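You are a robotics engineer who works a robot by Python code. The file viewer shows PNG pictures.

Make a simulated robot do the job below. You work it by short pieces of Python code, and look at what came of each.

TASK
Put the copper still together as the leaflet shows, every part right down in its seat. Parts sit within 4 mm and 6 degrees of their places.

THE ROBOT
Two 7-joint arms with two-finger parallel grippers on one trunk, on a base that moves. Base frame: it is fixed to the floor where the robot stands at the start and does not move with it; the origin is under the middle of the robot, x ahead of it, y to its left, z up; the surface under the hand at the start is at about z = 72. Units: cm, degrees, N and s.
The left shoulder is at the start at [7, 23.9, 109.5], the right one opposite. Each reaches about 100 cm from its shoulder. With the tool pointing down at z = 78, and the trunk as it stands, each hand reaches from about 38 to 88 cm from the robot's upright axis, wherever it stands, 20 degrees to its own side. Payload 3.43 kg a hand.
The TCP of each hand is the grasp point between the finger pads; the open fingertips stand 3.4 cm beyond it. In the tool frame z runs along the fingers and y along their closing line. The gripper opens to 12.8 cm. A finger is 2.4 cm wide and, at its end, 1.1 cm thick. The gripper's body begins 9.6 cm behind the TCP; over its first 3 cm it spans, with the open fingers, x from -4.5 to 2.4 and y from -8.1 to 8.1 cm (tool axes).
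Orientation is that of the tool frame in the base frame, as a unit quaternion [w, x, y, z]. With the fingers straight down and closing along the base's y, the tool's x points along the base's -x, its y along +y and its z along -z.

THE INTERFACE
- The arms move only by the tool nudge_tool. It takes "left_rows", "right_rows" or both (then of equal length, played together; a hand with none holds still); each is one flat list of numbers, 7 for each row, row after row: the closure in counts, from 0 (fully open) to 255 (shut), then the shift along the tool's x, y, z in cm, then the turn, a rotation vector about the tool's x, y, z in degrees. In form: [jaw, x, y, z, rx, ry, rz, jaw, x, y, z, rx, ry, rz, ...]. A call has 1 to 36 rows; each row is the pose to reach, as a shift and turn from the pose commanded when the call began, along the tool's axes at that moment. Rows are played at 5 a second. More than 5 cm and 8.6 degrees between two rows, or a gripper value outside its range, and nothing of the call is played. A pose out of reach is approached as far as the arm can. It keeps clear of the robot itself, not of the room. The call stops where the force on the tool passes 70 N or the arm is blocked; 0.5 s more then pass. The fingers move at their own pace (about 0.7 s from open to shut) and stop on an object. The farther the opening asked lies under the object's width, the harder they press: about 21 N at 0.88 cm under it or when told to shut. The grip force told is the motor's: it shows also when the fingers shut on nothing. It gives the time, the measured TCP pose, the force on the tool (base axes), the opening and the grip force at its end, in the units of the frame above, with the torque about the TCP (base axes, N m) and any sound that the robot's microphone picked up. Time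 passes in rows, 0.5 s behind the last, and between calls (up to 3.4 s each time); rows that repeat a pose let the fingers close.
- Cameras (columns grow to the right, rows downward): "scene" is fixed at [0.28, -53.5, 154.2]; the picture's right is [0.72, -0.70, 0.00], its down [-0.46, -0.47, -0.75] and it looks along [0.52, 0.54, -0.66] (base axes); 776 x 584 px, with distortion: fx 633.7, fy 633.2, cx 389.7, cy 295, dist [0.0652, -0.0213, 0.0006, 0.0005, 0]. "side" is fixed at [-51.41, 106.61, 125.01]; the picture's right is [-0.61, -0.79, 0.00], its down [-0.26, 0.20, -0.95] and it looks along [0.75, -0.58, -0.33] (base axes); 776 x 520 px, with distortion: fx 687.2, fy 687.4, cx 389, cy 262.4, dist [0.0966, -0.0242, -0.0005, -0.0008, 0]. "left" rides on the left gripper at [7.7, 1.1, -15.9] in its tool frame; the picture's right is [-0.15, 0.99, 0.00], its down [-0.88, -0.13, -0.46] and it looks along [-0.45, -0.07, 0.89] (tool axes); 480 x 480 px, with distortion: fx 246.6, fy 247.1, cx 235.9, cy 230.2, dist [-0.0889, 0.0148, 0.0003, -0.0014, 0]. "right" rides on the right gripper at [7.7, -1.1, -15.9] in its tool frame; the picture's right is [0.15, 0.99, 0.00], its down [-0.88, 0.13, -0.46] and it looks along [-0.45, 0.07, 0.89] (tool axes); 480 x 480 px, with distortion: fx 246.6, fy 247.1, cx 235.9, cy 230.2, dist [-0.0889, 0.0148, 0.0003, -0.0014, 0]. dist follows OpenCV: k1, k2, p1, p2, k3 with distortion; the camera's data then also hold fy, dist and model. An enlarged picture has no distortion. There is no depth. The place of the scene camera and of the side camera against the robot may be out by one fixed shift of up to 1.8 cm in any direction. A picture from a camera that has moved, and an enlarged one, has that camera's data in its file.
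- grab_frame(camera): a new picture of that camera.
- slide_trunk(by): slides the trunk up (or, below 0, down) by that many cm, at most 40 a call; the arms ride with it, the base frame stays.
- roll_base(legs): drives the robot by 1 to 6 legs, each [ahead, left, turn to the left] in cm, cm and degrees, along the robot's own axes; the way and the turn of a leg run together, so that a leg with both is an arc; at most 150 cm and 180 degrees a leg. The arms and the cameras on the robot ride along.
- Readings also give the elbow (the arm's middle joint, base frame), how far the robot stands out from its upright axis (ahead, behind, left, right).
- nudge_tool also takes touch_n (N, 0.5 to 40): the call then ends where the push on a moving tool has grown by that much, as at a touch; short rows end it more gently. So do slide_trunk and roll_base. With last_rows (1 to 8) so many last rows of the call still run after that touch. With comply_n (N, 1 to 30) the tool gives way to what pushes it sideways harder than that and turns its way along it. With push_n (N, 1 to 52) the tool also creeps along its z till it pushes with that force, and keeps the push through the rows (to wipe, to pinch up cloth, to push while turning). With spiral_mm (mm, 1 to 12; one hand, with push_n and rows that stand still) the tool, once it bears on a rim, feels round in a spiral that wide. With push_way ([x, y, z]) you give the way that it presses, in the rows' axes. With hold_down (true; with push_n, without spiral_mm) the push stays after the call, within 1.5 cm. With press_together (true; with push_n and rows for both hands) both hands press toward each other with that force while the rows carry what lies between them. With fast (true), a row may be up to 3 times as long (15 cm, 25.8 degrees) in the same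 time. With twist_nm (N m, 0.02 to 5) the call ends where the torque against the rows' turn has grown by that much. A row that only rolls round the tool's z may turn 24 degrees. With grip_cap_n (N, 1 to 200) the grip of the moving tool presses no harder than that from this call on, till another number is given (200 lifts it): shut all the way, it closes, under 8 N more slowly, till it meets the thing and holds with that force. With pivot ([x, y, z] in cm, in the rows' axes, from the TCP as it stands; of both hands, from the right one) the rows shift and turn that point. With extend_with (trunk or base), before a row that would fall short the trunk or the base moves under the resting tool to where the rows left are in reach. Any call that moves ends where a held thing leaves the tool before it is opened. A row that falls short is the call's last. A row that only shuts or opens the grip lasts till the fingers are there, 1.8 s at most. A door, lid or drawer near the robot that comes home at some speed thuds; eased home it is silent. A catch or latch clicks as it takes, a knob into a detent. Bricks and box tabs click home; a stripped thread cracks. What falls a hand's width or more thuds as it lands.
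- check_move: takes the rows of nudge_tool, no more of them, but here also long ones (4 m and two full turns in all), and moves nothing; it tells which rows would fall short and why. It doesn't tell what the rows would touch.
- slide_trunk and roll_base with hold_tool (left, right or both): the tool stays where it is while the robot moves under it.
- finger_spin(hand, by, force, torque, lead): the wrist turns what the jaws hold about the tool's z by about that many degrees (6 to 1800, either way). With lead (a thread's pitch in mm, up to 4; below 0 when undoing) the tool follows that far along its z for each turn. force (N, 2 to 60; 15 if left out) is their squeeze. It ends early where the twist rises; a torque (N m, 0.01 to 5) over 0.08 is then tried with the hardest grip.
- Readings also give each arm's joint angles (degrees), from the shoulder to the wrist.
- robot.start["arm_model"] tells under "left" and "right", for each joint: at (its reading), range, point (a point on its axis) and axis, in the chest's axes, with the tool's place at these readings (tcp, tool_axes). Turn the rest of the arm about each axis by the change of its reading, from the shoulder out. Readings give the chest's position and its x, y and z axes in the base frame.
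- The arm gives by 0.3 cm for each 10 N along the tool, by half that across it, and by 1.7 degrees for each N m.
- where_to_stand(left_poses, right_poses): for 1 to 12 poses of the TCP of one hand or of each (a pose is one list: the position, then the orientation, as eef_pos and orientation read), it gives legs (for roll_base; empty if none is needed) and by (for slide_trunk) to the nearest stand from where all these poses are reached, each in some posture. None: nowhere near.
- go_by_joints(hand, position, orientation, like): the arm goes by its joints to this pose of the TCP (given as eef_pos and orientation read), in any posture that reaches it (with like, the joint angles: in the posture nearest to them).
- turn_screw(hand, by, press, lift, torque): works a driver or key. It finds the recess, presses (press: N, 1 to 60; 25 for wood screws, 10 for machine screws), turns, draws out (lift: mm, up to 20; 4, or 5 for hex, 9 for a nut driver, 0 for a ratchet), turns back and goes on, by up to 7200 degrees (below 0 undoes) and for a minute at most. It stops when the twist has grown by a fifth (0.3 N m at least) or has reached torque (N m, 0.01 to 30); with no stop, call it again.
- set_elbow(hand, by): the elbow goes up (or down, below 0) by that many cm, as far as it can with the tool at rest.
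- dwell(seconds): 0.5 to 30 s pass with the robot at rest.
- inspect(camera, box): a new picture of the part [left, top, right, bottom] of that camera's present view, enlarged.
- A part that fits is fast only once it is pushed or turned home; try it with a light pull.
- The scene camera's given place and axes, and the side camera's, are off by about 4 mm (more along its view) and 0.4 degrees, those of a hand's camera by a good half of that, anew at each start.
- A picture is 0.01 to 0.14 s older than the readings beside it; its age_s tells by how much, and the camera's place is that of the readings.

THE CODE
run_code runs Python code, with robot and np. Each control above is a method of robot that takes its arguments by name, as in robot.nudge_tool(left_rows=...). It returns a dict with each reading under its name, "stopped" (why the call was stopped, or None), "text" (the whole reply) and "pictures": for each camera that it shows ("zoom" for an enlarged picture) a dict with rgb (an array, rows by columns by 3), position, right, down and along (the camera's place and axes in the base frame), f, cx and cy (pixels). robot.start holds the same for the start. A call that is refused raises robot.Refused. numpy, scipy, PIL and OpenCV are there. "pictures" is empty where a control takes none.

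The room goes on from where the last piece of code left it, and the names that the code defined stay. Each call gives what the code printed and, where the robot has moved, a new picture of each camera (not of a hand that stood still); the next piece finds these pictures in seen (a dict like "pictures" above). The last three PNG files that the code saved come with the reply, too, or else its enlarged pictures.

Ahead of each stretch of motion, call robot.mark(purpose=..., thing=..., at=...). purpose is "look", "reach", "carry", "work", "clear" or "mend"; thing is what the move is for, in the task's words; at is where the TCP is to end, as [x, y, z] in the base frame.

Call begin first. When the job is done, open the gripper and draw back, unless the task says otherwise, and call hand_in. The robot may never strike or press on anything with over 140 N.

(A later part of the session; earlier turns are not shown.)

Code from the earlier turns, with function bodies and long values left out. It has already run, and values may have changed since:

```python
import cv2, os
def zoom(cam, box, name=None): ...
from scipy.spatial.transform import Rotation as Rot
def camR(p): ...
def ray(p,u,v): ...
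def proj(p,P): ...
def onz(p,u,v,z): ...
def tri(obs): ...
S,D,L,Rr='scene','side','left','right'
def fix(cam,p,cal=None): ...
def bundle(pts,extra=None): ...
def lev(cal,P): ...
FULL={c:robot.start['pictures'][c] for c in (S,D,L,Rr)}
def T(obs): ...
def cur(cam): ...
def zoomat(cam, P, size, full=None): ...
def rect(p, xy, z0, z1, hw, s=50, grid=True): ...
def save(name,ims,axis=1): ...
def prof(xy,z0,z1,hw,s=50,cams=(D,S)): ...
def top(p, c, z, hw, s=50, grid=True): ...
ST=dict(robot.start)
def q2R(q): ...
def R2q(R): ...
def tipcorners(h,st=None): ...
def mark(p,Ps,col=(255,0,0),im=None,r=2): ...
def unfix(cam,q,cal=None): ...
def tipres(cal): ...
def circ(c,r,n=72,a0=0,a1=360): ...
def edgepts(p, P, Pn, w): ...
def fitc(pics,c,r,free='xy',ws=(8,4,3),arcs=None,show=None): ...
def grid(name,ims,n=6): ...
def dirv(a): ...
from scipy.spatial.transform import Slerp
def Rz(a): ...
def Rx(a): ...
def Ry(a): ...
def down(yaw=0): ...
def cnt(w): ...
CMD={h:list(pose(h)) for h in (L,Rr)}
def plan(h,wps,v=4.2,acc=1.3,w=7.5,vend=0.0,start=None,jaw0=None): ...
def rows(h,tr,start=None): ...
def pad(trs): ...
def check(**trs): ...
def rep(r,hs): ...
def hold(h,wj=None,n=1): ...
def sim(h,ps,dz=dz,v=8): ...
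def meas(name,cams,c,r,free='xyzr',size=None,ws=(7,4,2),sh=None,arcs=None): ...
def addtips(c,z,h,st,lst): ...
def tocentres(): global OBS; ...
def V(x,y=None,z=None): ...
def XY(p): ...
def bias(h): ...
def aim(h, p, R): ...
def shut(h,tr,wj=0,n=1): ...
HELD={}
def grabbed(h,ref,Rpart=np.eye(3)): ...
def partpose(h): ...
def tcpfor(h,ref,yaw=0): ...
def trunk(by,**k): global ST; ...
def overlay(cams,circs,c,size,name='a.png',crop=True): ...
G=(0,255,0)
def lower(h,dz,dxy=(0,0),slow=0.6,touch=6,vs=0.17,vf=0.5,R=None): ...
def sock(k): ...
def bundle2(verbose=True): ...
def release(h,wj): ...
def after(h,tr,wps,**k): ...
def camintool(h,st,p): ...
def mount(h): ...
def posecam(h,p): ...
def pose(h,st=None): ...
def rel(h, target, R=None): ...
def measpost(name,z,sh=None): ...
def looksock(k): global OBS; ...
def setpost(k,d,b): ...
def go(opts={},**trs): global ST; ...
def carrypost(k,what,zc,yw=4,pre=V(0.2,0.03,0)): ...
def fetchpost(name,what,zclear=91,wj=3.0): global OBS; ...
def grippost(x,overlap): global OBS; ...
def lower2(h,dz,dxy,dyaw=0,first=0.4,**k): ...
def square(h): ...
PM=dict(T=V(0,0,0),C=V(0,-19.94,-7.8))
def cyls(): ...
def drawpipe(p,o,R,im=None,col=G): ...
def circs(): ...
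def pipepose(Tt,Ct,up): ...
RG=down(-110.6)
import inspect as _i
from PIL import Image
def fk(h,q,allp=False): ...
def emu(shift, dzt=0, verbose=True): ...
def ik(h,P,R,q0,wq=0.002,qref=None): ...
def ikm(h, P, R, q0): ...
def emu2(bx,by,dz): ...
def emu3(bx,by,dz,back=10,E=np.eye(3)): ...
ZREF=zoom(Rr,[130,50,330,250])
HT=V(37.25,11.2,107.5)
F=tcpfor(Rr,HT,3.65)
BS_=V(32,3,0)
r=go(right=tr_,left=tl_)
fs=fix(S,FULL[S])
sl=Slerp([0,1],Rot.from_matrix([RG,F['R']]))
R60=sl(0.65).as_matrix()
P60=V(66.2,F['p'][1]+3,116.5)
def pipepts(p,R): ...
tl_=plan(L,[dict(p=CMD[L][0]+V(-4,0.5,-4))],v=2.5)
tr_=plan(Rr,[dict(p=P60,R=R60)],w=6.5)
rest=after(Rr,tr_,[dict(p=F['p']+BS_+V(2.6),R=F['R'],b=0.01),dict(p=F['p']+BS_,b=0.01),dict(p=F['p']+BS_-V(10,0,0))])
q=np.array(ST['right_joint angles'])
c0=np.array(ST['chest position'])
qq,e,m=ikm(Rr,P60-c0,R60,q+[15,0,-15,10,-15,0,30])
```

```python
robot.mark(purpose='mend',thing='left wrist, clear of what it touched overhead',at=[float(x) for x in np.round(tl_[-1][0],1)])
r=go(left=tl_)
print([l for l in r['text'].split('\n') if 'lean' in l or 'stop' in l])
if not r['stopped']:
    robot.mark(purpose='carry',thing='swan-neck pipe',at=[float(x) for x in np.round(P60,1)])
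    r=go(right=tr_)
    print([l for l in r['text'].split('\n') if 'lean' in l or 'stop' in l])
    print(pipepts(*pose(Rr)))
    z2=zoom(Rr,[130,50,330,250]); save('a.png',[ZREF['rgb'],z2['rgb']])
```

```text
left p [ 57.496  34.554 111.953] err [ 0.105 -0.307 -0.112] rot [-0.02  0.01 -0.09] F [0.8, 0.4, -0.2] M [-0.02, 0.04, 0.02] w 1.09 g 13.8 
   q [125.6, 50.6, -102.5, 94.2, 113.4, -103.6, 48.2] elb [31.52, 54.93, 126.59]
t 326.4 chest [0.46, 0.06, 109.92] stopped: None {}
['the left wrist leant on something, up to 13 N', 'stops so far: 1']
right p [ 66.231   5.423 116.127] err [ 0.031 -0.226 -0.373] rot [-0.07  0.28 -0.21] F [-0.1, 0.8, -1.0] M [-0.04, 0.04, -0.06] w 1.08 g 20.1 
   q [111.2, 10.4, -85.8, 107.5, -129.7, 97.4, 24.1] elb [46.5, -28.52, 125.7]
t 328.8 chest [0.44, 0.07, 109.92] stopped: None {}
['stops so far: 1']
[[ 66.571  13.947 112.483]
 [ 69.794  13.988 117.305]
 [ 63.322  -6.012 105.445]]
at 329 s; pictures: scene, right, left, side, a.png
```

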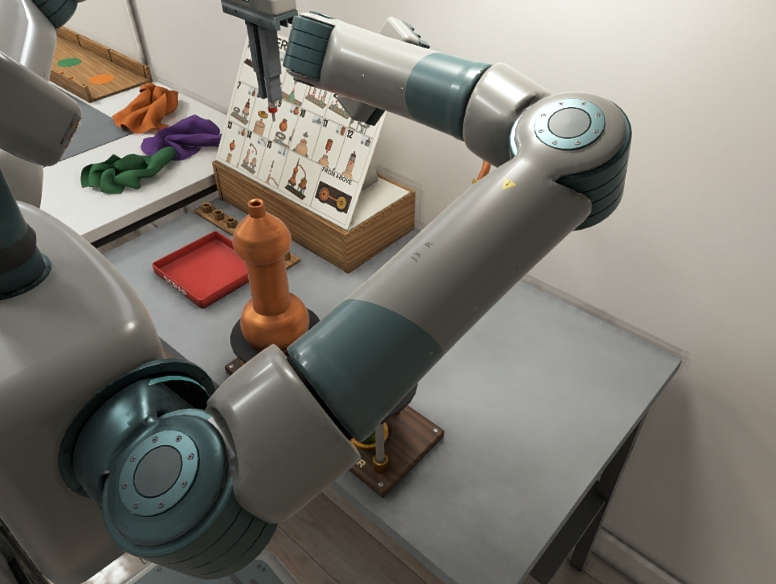

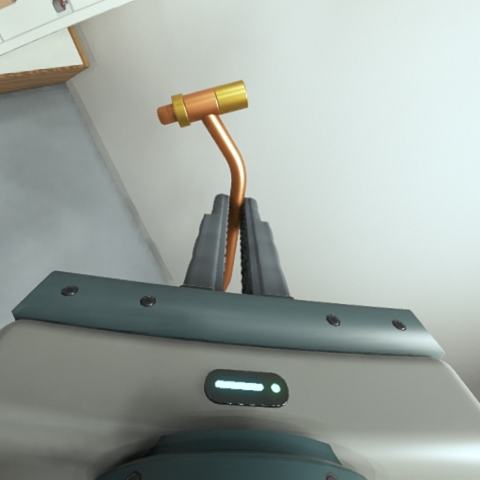

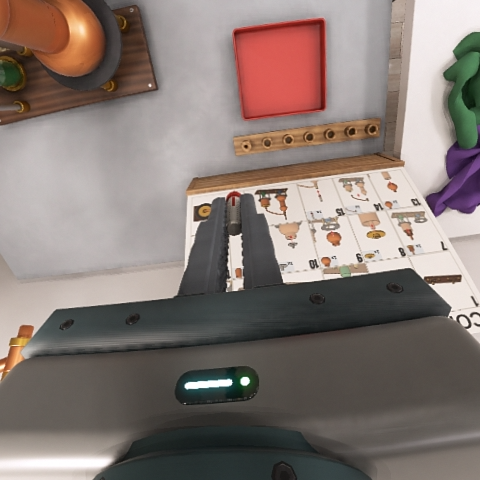

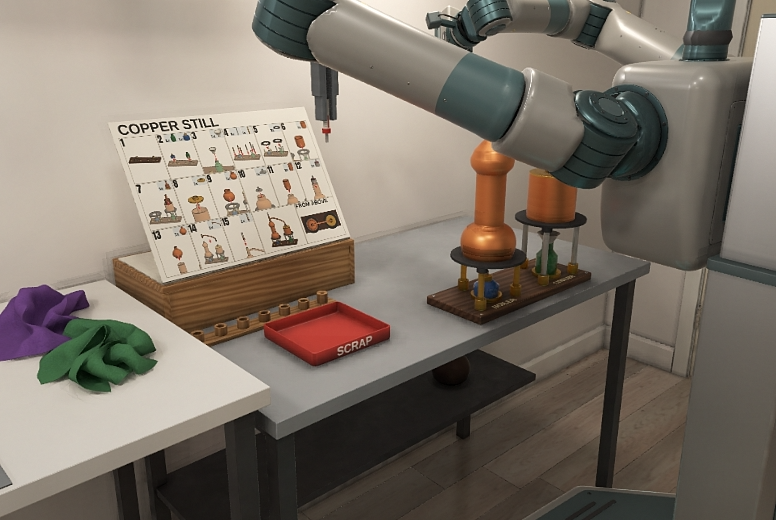

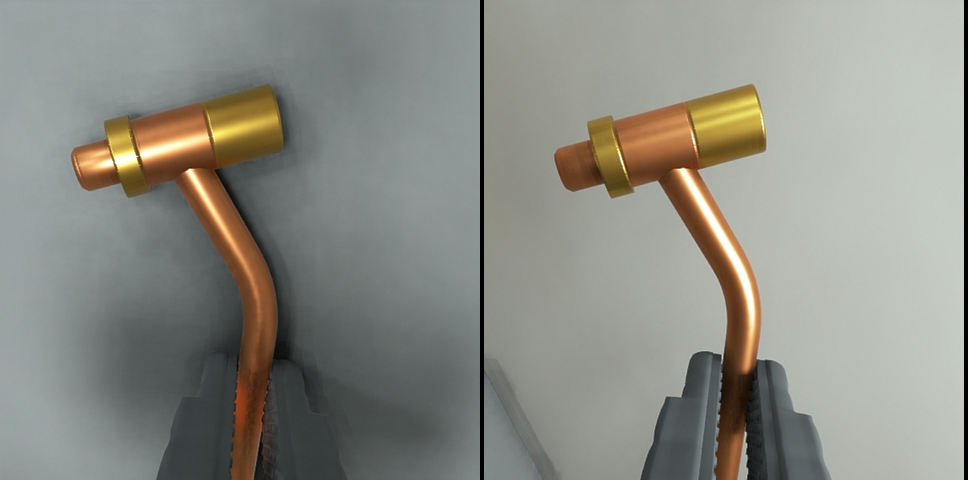

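```python
def roll(leg):
    global ST
    b0=np.array(ST['robot x, y, heading']); r=robot.roll_base(legs=[leg]); ST=r; b1=np.array(r['robot x, y, heading']); E=Rz(b1[2]-b0[2])
    for h in (L,Rr): CMD[h]=[V(b1[0],b1[1],0)+E@(CMD[h][0]-V(b0[0],b0[1],0)),E@CMD[h][1]]
    print(b0,b1); rep(r,(L,Rr)); return r
robot.mark(purpose='carry',thing='swan-neck pipe',at=[34.2,2.5,116.2])
r=roll([-32,-3,0])
print([l for l in r['text'].split('\n') if 'lean' in l or 'stop' in l or 'bump' in l])
print(pipepts(*pose(Rr)))
```

```text
[-0.05  0.04  0.1 ] [-32.13  -2.71   0.3 ]
left p [ 25.385  31.794 112.051] err [ 0.196 -0.517 -0.014] rot [ 0.03  0.02 -0.09] F [-0.5, 0.7, 0.5] M [0.01, -0.02, 0.0] w 1.09 g 13.7 
   q [125.6, 50.5, -102.4, 94.2, 113.5, -103.6, 48.2] elb [-0.34, 52.22, 127.06]
right p [ 34.236   2.545 116.302] err [ 0.136 -0.586 -0.198] rot [-0.02  0.28 -0.3 ] F [-0.1, 0.5, -1.5] M [0.02, 0.0, 0.0] w 1.08 g 20.5 
   q [111.3, 10.4, -85.8, 107.6, -129.6, 97.4, 24.1] elb [14.98, -31.59, 125.71]
t 331.4 chest [-31.5, -2.85, 110.0] stopped: None {}
['stops so far: 1']
[[ 34.561  11.072 112.666]
 [ 37.783  11.116 117.488]
 [ 31.349  -8.886 105.61 ]]
at 331 s; pictures: scene, right, left, side
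```

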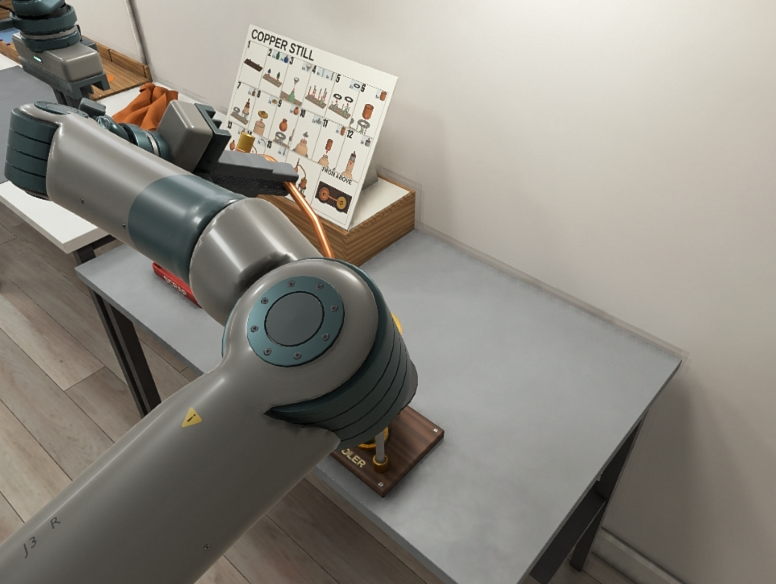

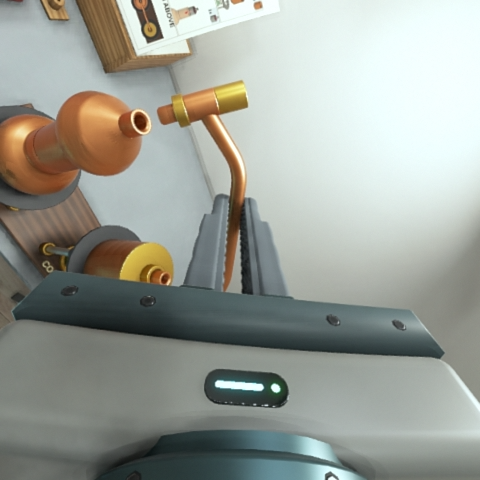

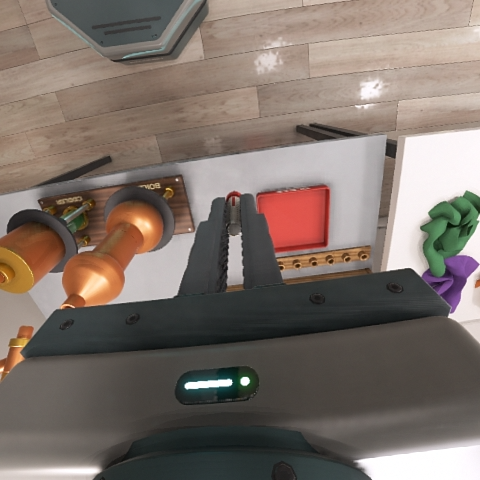

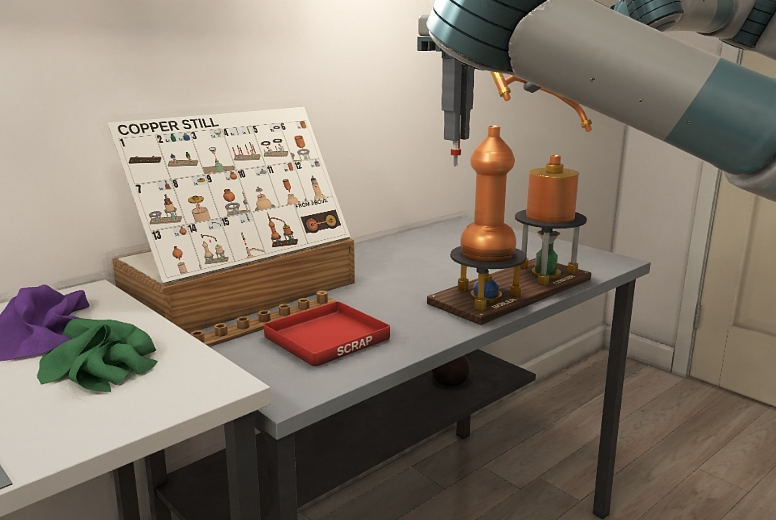

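```python
F=tcpfor(Rr,HT+V(2.7),3.65)
w=rel(Rr,F['p'],F['R']); t=plan(Rr,[w],v=3.0,w=5.5,acc=0.8)
b=pose(Rr)[0]-CMD[Rr][0]
for P,R,j in t: print(pipepts(P+b,R)[[0,2]].ravel())
rr=check(right=t)
if 'every row' in rr['text']:
    robot.mark(purpose='carry',thing='swan-neck pipe',at=[float(x) for x in np.round(F['p'],1)])
    r=go(right=t)
    print([l for l in r['text'].split('\n') if 'lean' in l or 'stop' in l])
    print(pipepts(*pose(Rr)))
```

```text
[ 34.594  11.078 112.58   31.611  -8.894 105.461]
[ 34.777  11.086 112.311  32.061  -8.882 105.076]
[ 35.081  11.1   111.874  32.82   -8.862 104.468]
[ 35.497  11.119 111.29   33.886  -8.834 103.693]
[ 35.941  11.14  110.684  35.055  -8.804 102.944]
[ 36.372  11.161 110.108  36.221  -8.773 102.294]
[ 36.754  11.179 109.605  37.279  -8.746 101.785]
[ 37.019  11.192 109.257  38.03   -8.727 101.47 ]
[ 37.174  11.2   109.055  38.475  -8.715 101.301]
[ 37.225  11.203 108.988  38.622  -8.712 101.248]
10 rows: every row is in reach
right p [ 35.025   2.664 111.717] err [ 0.193 -0.571 -0.26 ] rot [-0.12  0.47 -0.32] F [0.4, -0.3, -0.6] M [-0.01, 0.05, 0.02] w 1.08 g 21.1 
   q [118.7, 1.5, -120.2, 116.6, -160.7, 102.2, 58.0] elb [13.75, -25.29, 128.83]
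t 334.0 chest [-31.31, -2.85, 110.0] stopped: None {}
['stops so far: 1']
[[ 37.307  11.199 108.89 ]
 [ 37.327  11.226 114.689]
 [ 38.529  -8.739 101.181]]
at 334 s; pictures: scene, right, side
```

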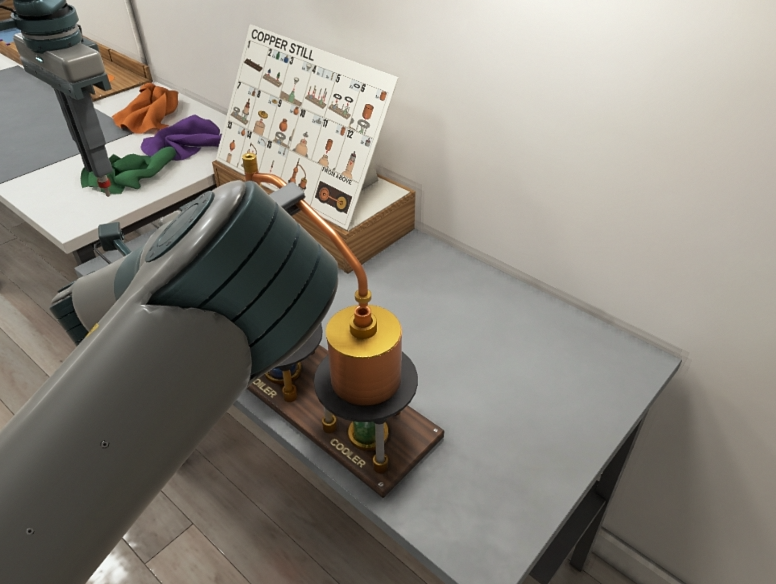

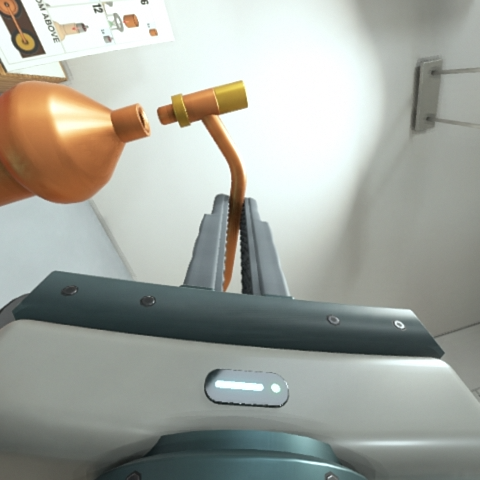

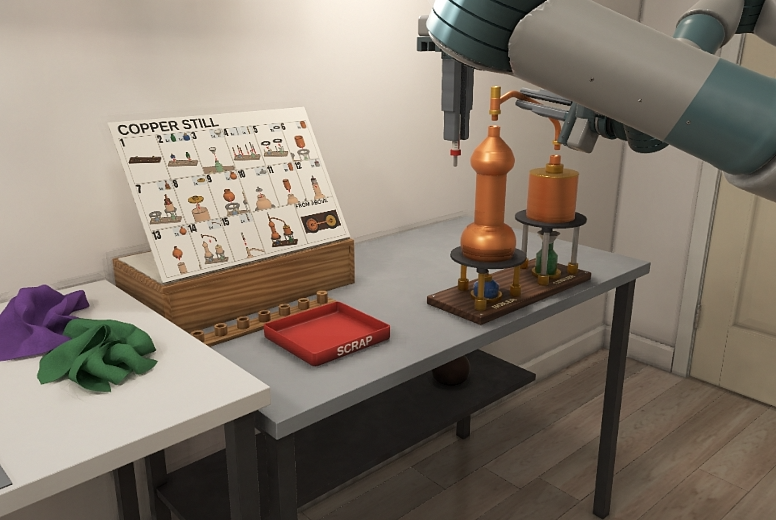

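```python
o,R=partpose(Rr)
CTp=V(38.524,-8.602,99.7); HT=V(37.26,11.18,107.5)
a=rect(zoomat(S,CTp+V(1.5),8),CTp[:2],97.5,105,3,s=70); b=rect(zoomat(D,CTp+V(1.5),8),CTp[:2],97.5,105,3,s=70)
save('a.png',[a,b])
a=rect(zoomat(S,HT+V(4),11),HT[:2],105.5,116,3,s=60); b=rect(zoomat(D,HT+V(4),11),HT[:2],105.5,116,3,s=60); c=rect(zoomat(Rr,HT+V(3.5),12),HT[:2],105.5,116,3,s=60)
save('b.png',[a,b,c])
pr=fix(Rr,cur(Rr))
for uv in [(430,58),(425,133),(436,72),(431,121),(479,70),(479,125)]:
    d=ray(pr,*uv); d=d[1] if isinstance(d,tuple) else d
    print(uv,d,pr['position']+d*(87-pr['position'][0])/d[0])
z=zoom(Rr,[330,0,480,200],'c.png')
```

```text
(430, 58) [0.748 0.022 0.664] [ 87.     12.254 172.43 ]
(425, 133) [ 0.736 -0.19   0.65 ] [ 87.     -7.304 172.164]
(436, 72) [ 0.736 -0.018  0.676] [ 87.      8.549 174.524]
(431, 121) [ 0.731 -0.156  0.665] [ 87.     -4.226 173.925]
(479, 70) [ 0.665 -0.033  0.747] [ 87.      6.891 188.488]
(479, 125) [ 0.641 -0.177  0.747] [ 87.     -8.551 191.304]
at 334 s; pictures: a.png, b.png, c.png
```

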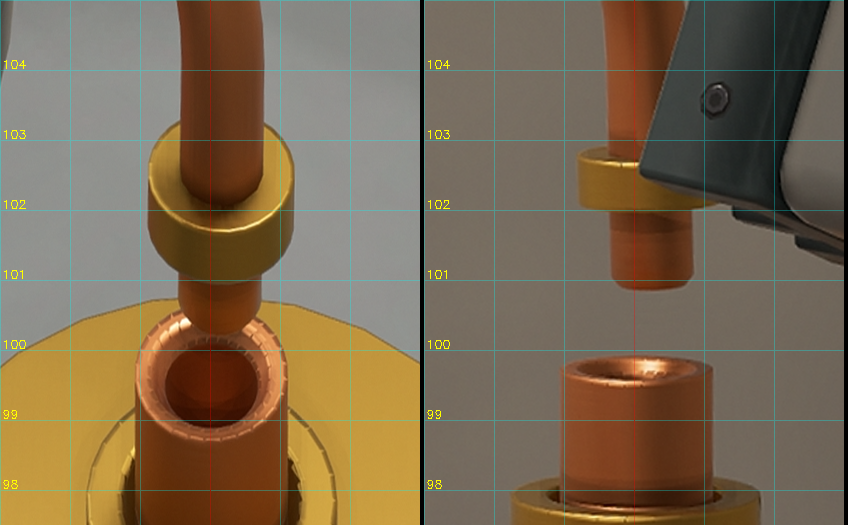

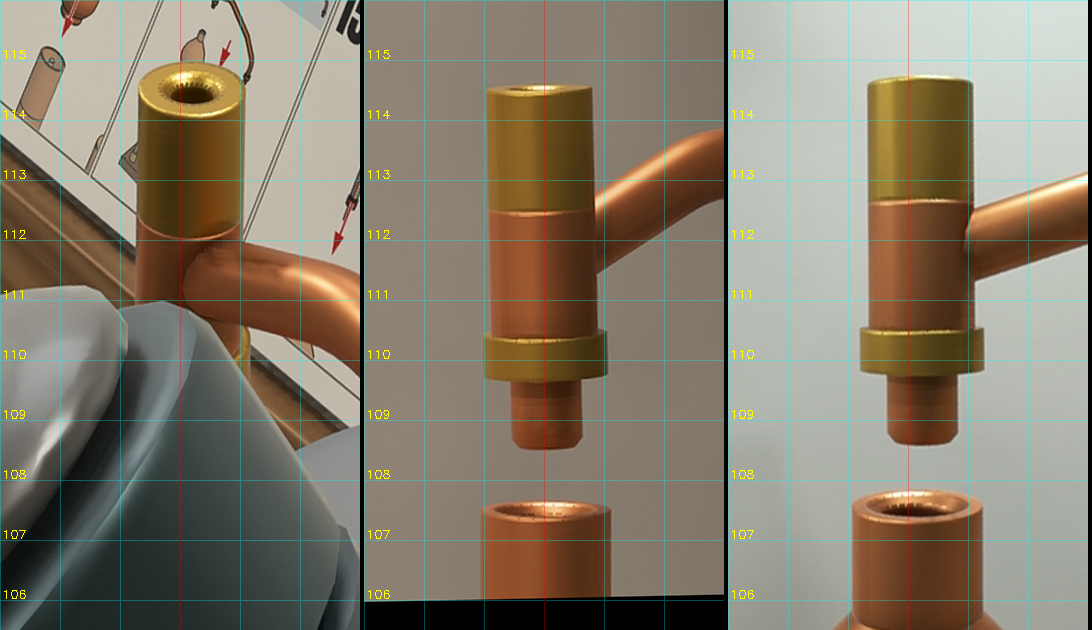

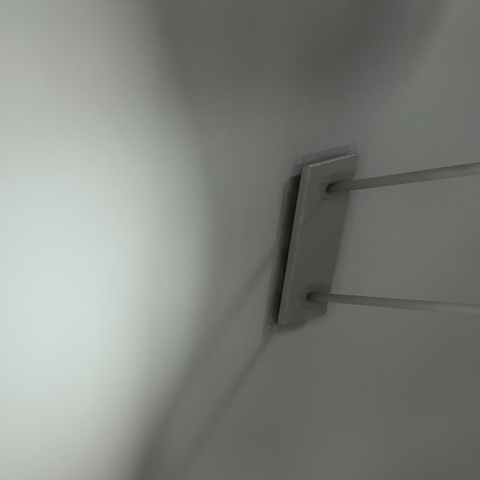

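```python
oA,RA=pipepose(HT+V(0.055,-0.08,1.08),CTp+V(-0.07,-0.28,1.25),V(np.sin(np.radians(1.36)),np.sin(np.radians(0.3)),1))
oB,RB_=pipepose(HT+V(-1.2),CTp+V(-1.2),V(0,0,1))
print(oA,oB,np.degrees(Rot.from_matrix(RB_@RA.T).as_rotvec()))
grabbed(Rr,oA,RA)
pm,Rm=pose(Rr); E=RB_@RA.T; pB=oB+E@(pm-oA); print('tcp seat',pB,'delta',pB-pm)
c=CMD[Rr][0]+(pB-pm); Rc_=E@CMD[Rr][1]
t=plan(Rr,[dict(p=c+V(1.65),R=Rc_,v=0.35,b=0.2),dict(p=c+V(0.3),v=0.3,b=0.01),dict(p=c-V(0.3),v=0.15)],acc=0.3,w=0.9,vend=0.1)
rr=check(right=t)
if 'every row' in rr['text']:
    robot.mark(purpose='carry',thing='swan-neck pipe',at=[float(x) for x in np.round(pB,1)])
    r=go(dict(touch_n=6),right=t)
    print(partpose(Rr))
    def looks():
        a=rect(zoomat(S,CTp+V(1),8),CTp[:2],97.5,104,3,s=70); b=rect(zoomat(D,CTp+V(1),8),CTp[:2],97.5,104,3,s=70)
        save('a.png',[a,b])
        a=rect(zoomat(S,HT+V(2.5),11),HT[:2],104.5,114,3,s=60); b=rect(zoomat(D,HT+V(2.5),11),HT[:2],104.5,114,3,s=60); c=rect(zoomat(Rr,HT+V(2),12),HT[:2],104.5,114,3,s=60)
        save('b.png',[a,b,c])
    looks()
```

```text
[ 37.343  11.108 109.778] [ 37.257  11.228 107.52 ] [ 0.693 -1.334 -0.138]
held [ 7.059 -5.086  2.181]
tcp seat [ 34.875   2.767 109.302] delta [-0.15   0.103 -2.415]
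30 rows: every row is in reach
right p [ 34.986   2.635 109.313] err [ 0.304 -0.704  0.   ] rot [-0.2   0.   -0.18] F [-1.0, 0.7, 1.3] M [0.02, -0.04, -0.03] w 1.08 g 21.2 
   q [120.5, -3.2, -127.5, 116.3, -159.6, 103.1, 67.3] elb [12.3, -22.01, 129.77]
t 340.9 chest [-31.33, -2.83, 110.03] stopped: stopped in row 30 (right hand): the force on the tool changed by as much as was asked; the commanded pose now lies on the row's line, as far along as the tool got {}
(array([ 37.362,  11.099, 107.538]), array([[ 0.998, -0.066, -0.008],
       [ 0.066,  0.998, -0.   ],
       [ 0.008, -0.   ,  1.   ]]))
at 341 s; pictures: scene, right, side, a.png, b.png
```

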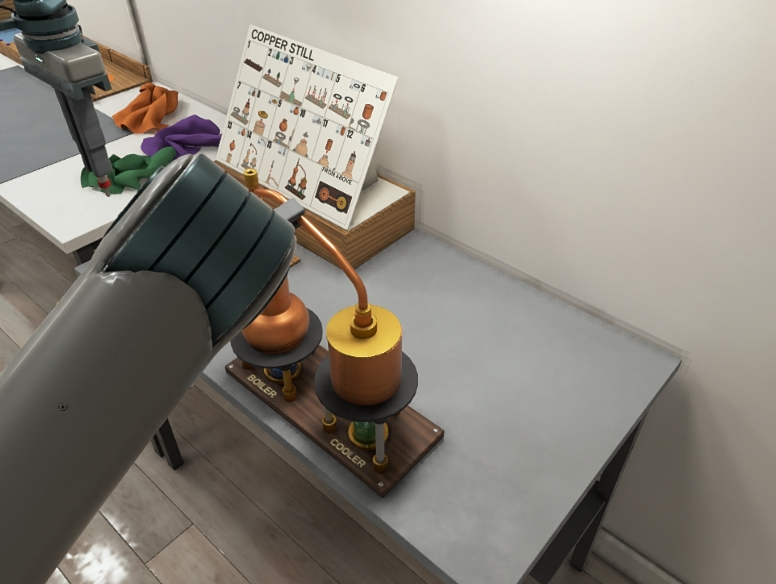

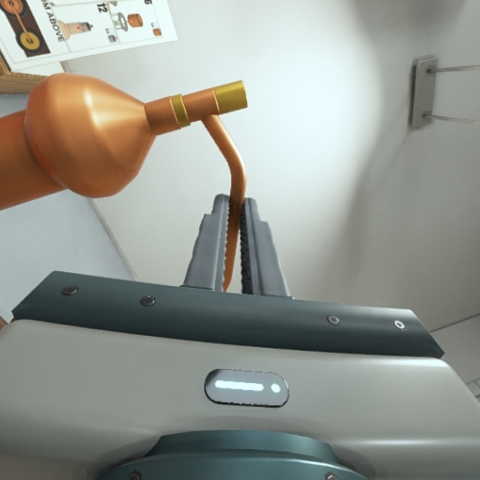

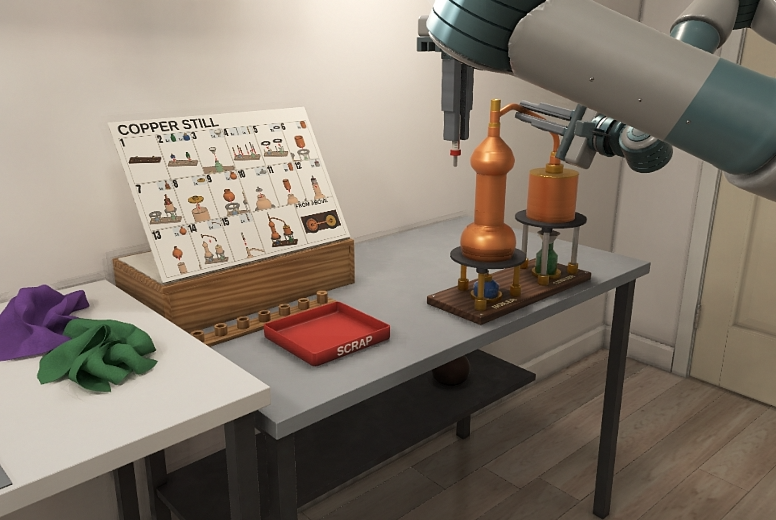

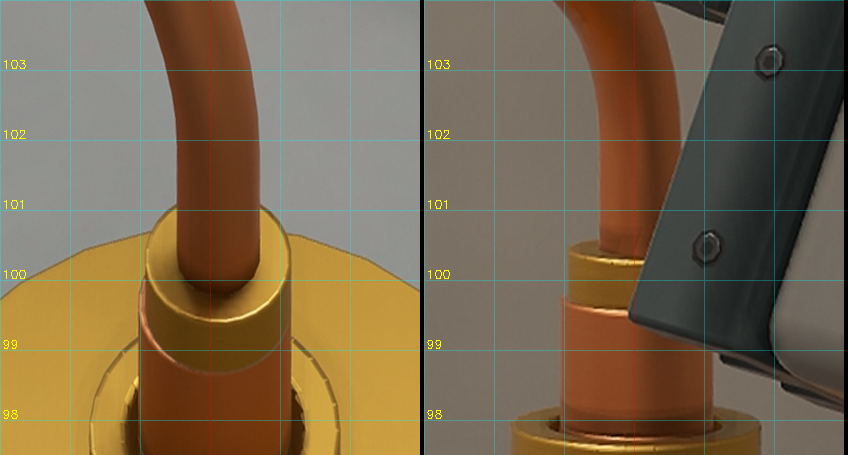

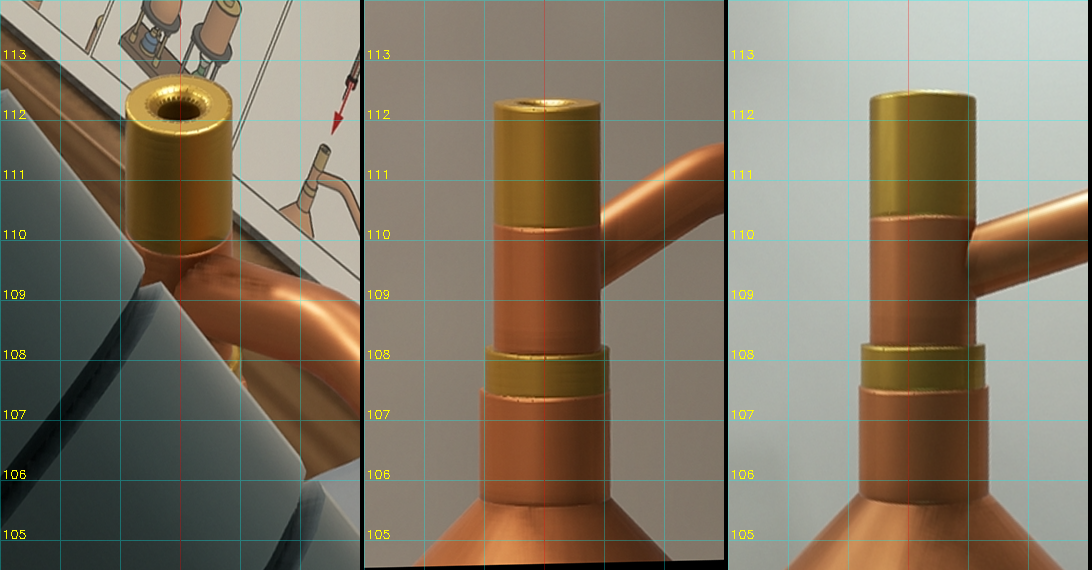

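```python
tr=release(Rr,3.2); p0=CMD[Rr][0]
t=after(Rr,tr,[dict(p=p0+V(-3,0,-0.2),v=1.2,b=1),dict(p=p0+V(-11,-1,-2.0),v=3)],acc=0.9)
rr=check(right=t)
if 'every row' in rr['text']:
    robot.mark(purpose='clear',thing='swan-neck pipe',at=[float(x) for x in np.round(pose(Rr)[0]+V(-11,-1,-2),1)])
    r=go(right=t)
    looks()
    th,Rt=partpose(L); print(th,Rt)
    a=rect(zoomat(S,th+V(1),9),th[:2],th[2]-3,th[2]+4,2.5,s=70); b=rect(zoomat(D,th+V(1),9),th[:2],th[2]-3,th[2]+4,2.5,s=70); save('c.png',[a,b])
```

```text
10 rows: every row is in reach
right p [ 23.831   1.736 107.437] err [ 0.149 -0.602  0.123] rot [-0.35  0.02 -0.14] F [-0.9, 0.9, -0.3] M [0.03, -0.02, 0.01] w 3.23 g 0.1 
   q [127.6, -14.3, -129.8, 131.7, -144.7, 115.9, 86.1] elb [9.02, -13.71, 133.45]
t 343.6 chest [-31.48, -2.75, 110.05] stopped: None {}
[ 25.448  31.877 106.199] [[ 0.997 -0.074  0.005]
 [ 0.074  0.997 -0.   ]
 [-0.005  0.     1.   ]]
at 344 s; pictures: scene, right, side, a.png, b.png, c.png
```

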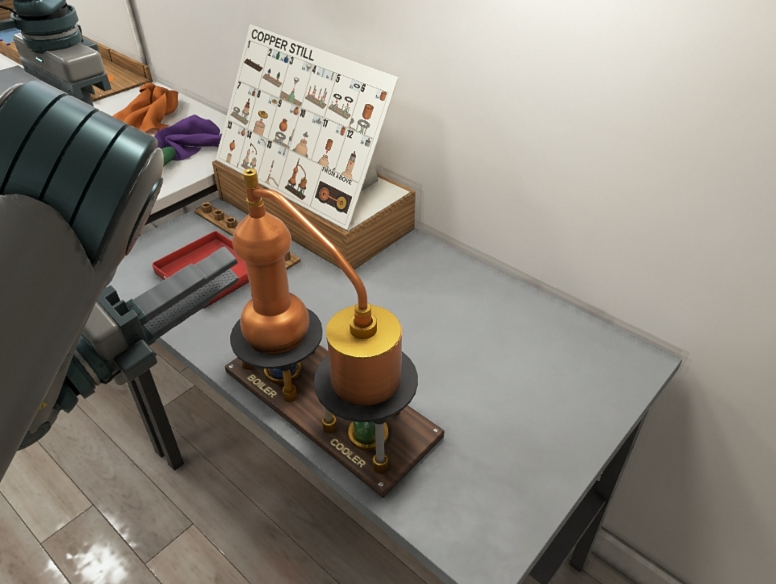

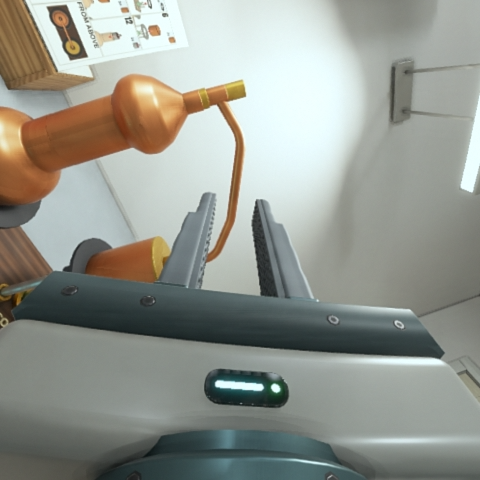

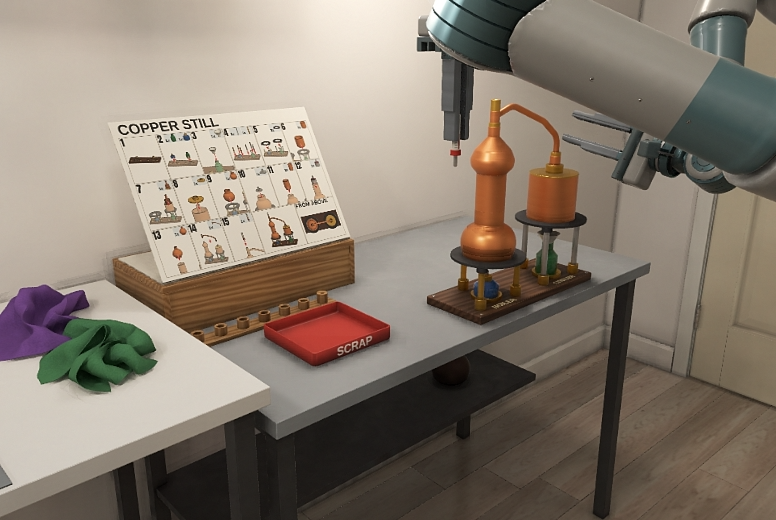

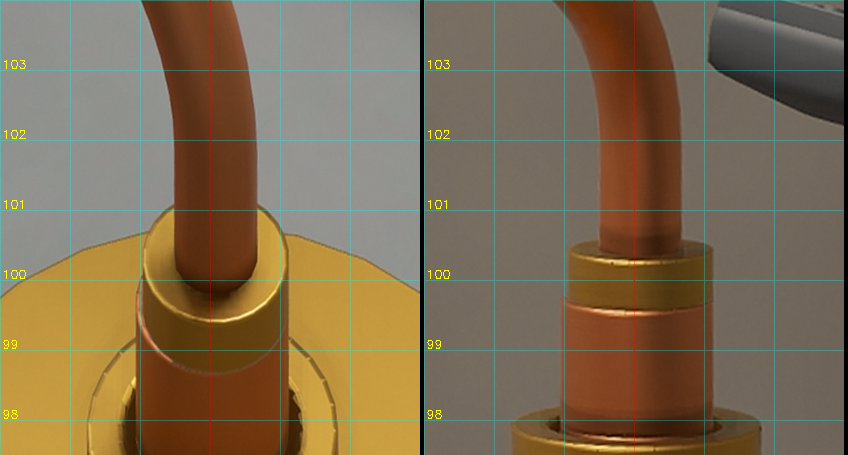

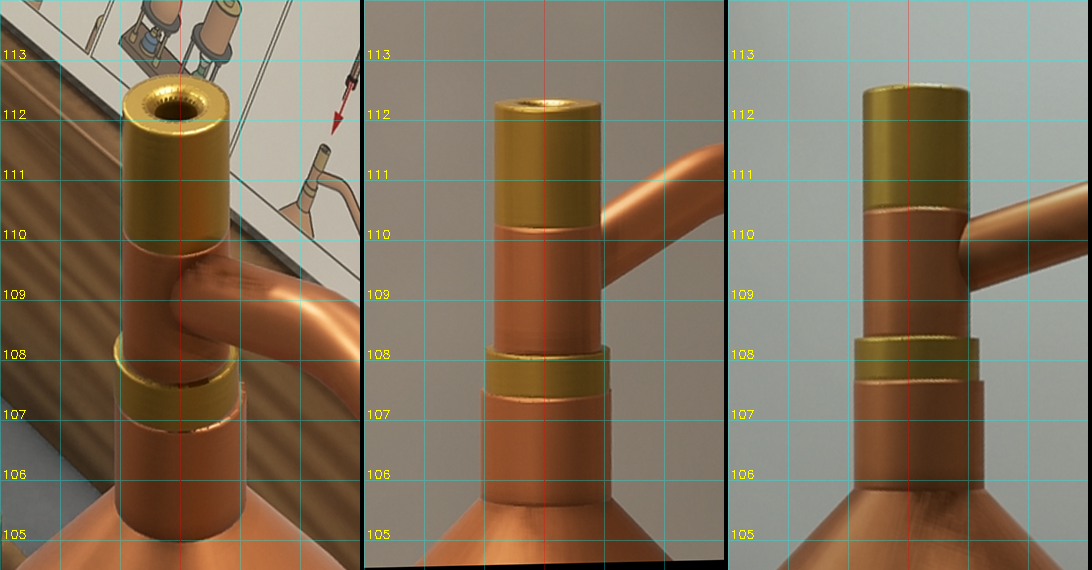

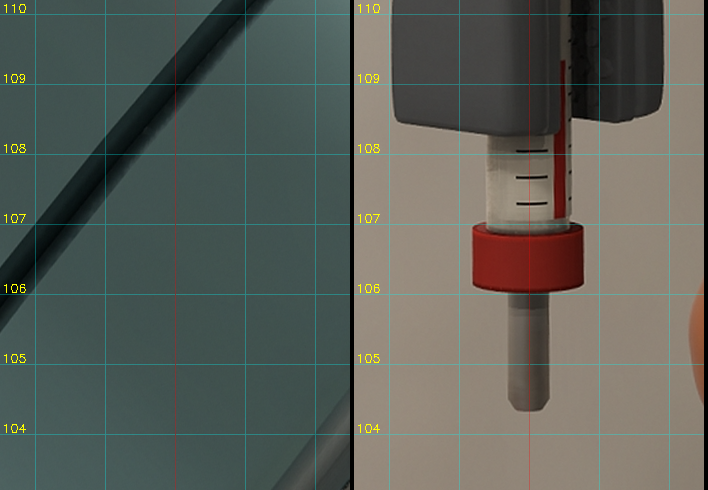

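```python
z=fix(Rr,zoom(Rr,[360,0,480,210])); im=cv2.resize(z['rgb'],None,fx=2,fy=2,interpolation=cv2.INTER_CUBIC); save('a.png',[im]); print(z['rgb'].shape,z['position'])
ZL=z
xT=meas('Ttop',[S,D],V(37.22,11.18,112.25),0.88,free='xyz',size=6,ws=(5,3,2))
overlay([S,D],[(xT[:3],0.88,G)],xT[:3],6,'b.png')
```

```text
(480, 480, 3) [  7.768   9.314 107.337]
Ttop ['scene', 'side'] [ 37.172  11.202 112.287   0.88 ] 0.73
at 344 s; pictures: a.png, b.png
```

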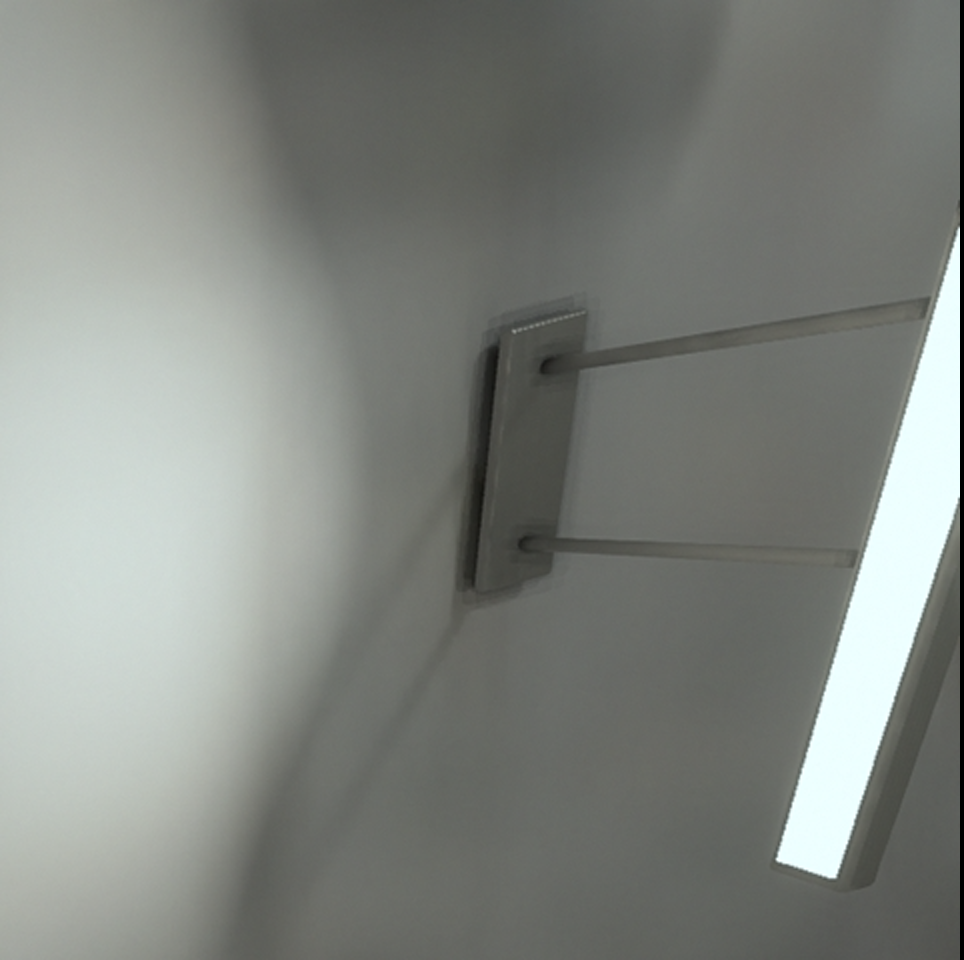

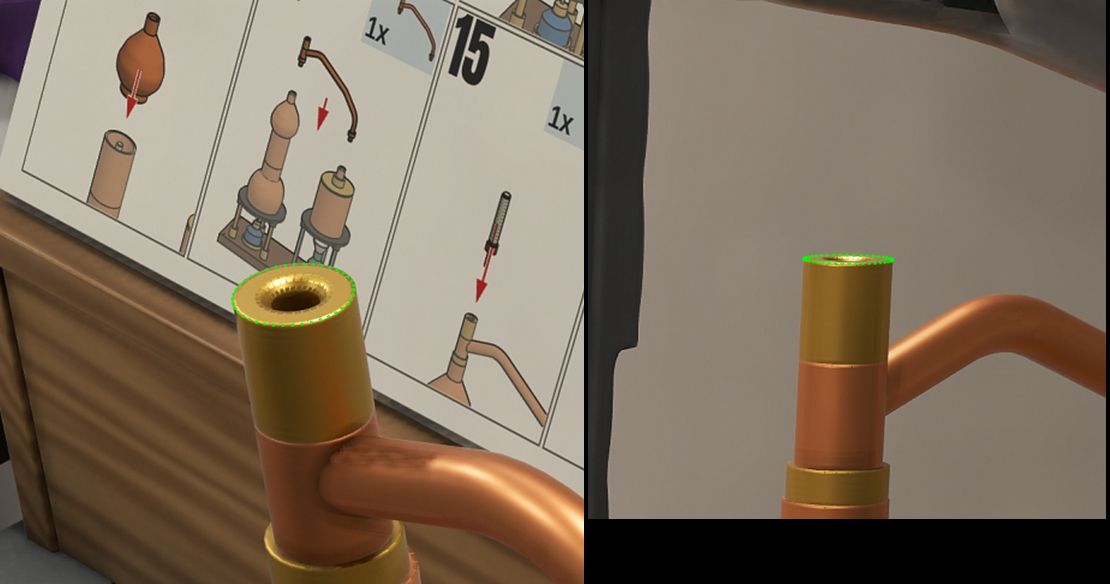

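```python
def rz(u,v):
    d=ray(ZL,u/2,v/2); d=d[1] if isinstance(d,tuple) else d; return d/np.linalg.norm(d)
a1,a2,b1,b2=rz(545,367),rz(928,307),rz(524,544),rz(855,558)
dirn=np.cross(np.cross(a1,a2),np.cross(b1,b2)); dirn/=np.linalg.norm(dirn); print('rod direction',dirn)
c=ZL['position']
for d1,d2 in((a1,a2),(b1,b2)):
    P=c+d1*(86.5-c[0])/d1[0]
    s=np.linalg.lstsq(np.c_[dirn,-d2],c-P,rcond=None)[0]; print(P,P+s[0]*dirn)
for uv in [(777,860),(836,878),(958,235)]:
    d=rz(*uv); print(uv,d,c+d*(172-c[2])/d[2])
# left path check
TT=xT[:3]
Fh=tcpfor(L,TT+V(1.85+1.0),4); print(Fh)
w=rel(L,Fh['p'],Fh['R']); c=CMD[L][0]
tl_=plan(L,[dict(p=V(c[0]+3,c[1]-6,w['p'][2]),b=6),w],v=2.4,acc=0.9)
bb=pose(L)[0]-CMD[L][0]
for P,R,j in tl_: print(P+bb-V(7.6))
check(left=tl_)
qq,e,m=ikm(L,Fh['p']-np.array(ST['chest position']),Fh['R'],ST['left_joint angles']); print(qq,m,fk(L,qq,True)[2]+np.array(ST['chest position']))
```

```text
rod direction [ 0.997  0.07  -0.012]
[ 86.5     8.58  172.865] [ 61.751   6.848 173.159]
[ 86.5    -3.263 172.29 ] [ 62.171  -4.966 172.579]
(777, 860) [ 0.603 -0.358  0.713] [ 62.472 -23.178 172.   ]
(836, 878) [ 0.576 -0.369  0.73 ] [ 58.776 -23.381 172.   ]
(958, 235) [0.63  0.005 0.777] [ 60.175   9.697 172.   ]
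{'p': array([ 37.153,  11.201, 120.871]), 'R': array([[-0.998, -0.07 ,  0.   ],
       [-0.07 ,  0.998,  0.   ],
       [ 0.   ,  0.   , -1.   ]])}
[ 25.569  31.651 104.666]
[ 25.904  30.98  105.665]
[ 26.457  29.874 107.313]
[ 27.084  28.624 109.135]
[ 27.798  27.26  110.672]
[ 28.618  25.751 111.853]
[ 29.546  24.099 112.679]
[ 30.581  22.303 113.15 ]
[ 31.722  20.365 113.271]
[ 32.899  18.379 113.271]
[ 34.076  16.393 113.271]
[ 35.253  14.407 113.271]
[ 36.304  12.634 113.271]
[ 36.94   11.559 113.271]
[ 37.153  11.201 113.271]
15 rows: every row is in reach
[ 132.301   10.997 -126.228   52.791  137.48   -97.815   35.362] 17.184716782786865 [[-24.87   13.36  110.14 ]
 [-24.871  20.97  110.16 ]
 [-15.562  23.408 118.691]
 [  7.804  26.503 137.508]
 [ 17.788  22.999 141.359]
 [ 37.147  11.199 144.471]
 [ 37.154  11.194 138.971]]
at 344 s; pictures: scene, side
```

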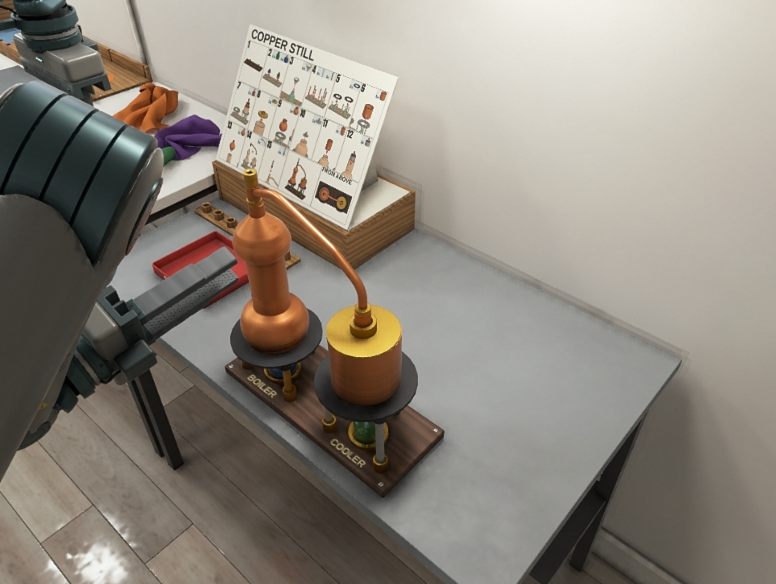

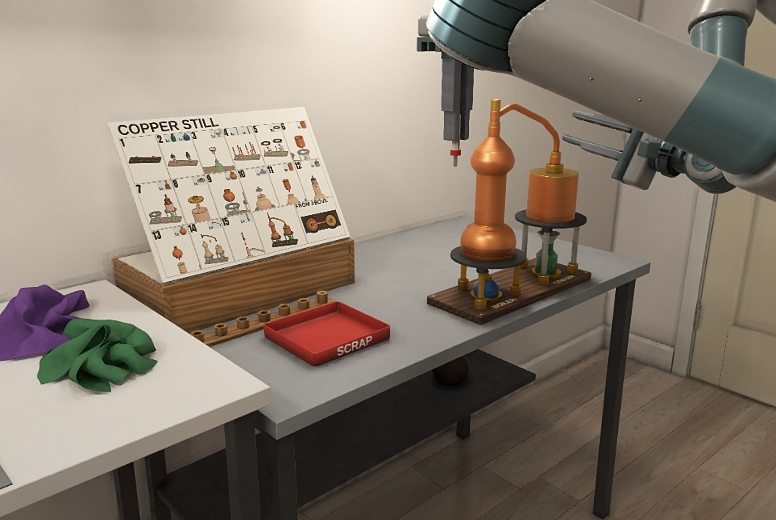

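```python
Fh=tcpfor(L,TT+V(1.85+1.15),4)
w=rel(L,Fh['p'],Fh['R']); c=CMD[L][0]
tl_=plan(L,[dict(p=V(c[0]+3,c[1]-6,w['p'][2]),b=6),w],v=2.4,acc=0.8)
robot.mark(purpose='carry',thing='thermometer',at=[float(x) for x in np.round(Fh['p'],1)])
r=go(left=tl_)
print([l for l in r['text'].split('\n') if 'lean' in l or 'stop' in l]); print(partpose(L))
def lookT(z0=110,z1=119):
    ims=[rect(zoomat(cm,V(TT[0],TT[1],(z0+z1)/2),11),TT[:2],z0,z1,2.2,s=80) for cm in (S,D,Rr)]; save('a.png',ims)
lookT()
```

```text
left p [ 37.053  11.158 120.955] err [ 0.168 -0.479 -0.198] rot [0.02 0.05 0.08] F [-0.1, 0.0, -0.2] M [0.0, -0.04, 0.04] w 1.09 g 13.3 
   q [124.8, 14.8, -102.8, 53.6, 119.1, -106.9, 43.5] elb [10.14, 28.73, 133.66]
t 347.6 chest [-31.48, -2.98, 109.89] stopped: None {}
['stops so far: 1']
(array([ 37.083,  11.157, 115.221]), array([[ 0.997, -0.075, -0.002],
       [ 0.075,  0.997,  0.   ],
       [ 0.002, -0.001,  1.   ]]))
at 348 s; pictures: scene, left, side, a.png
```

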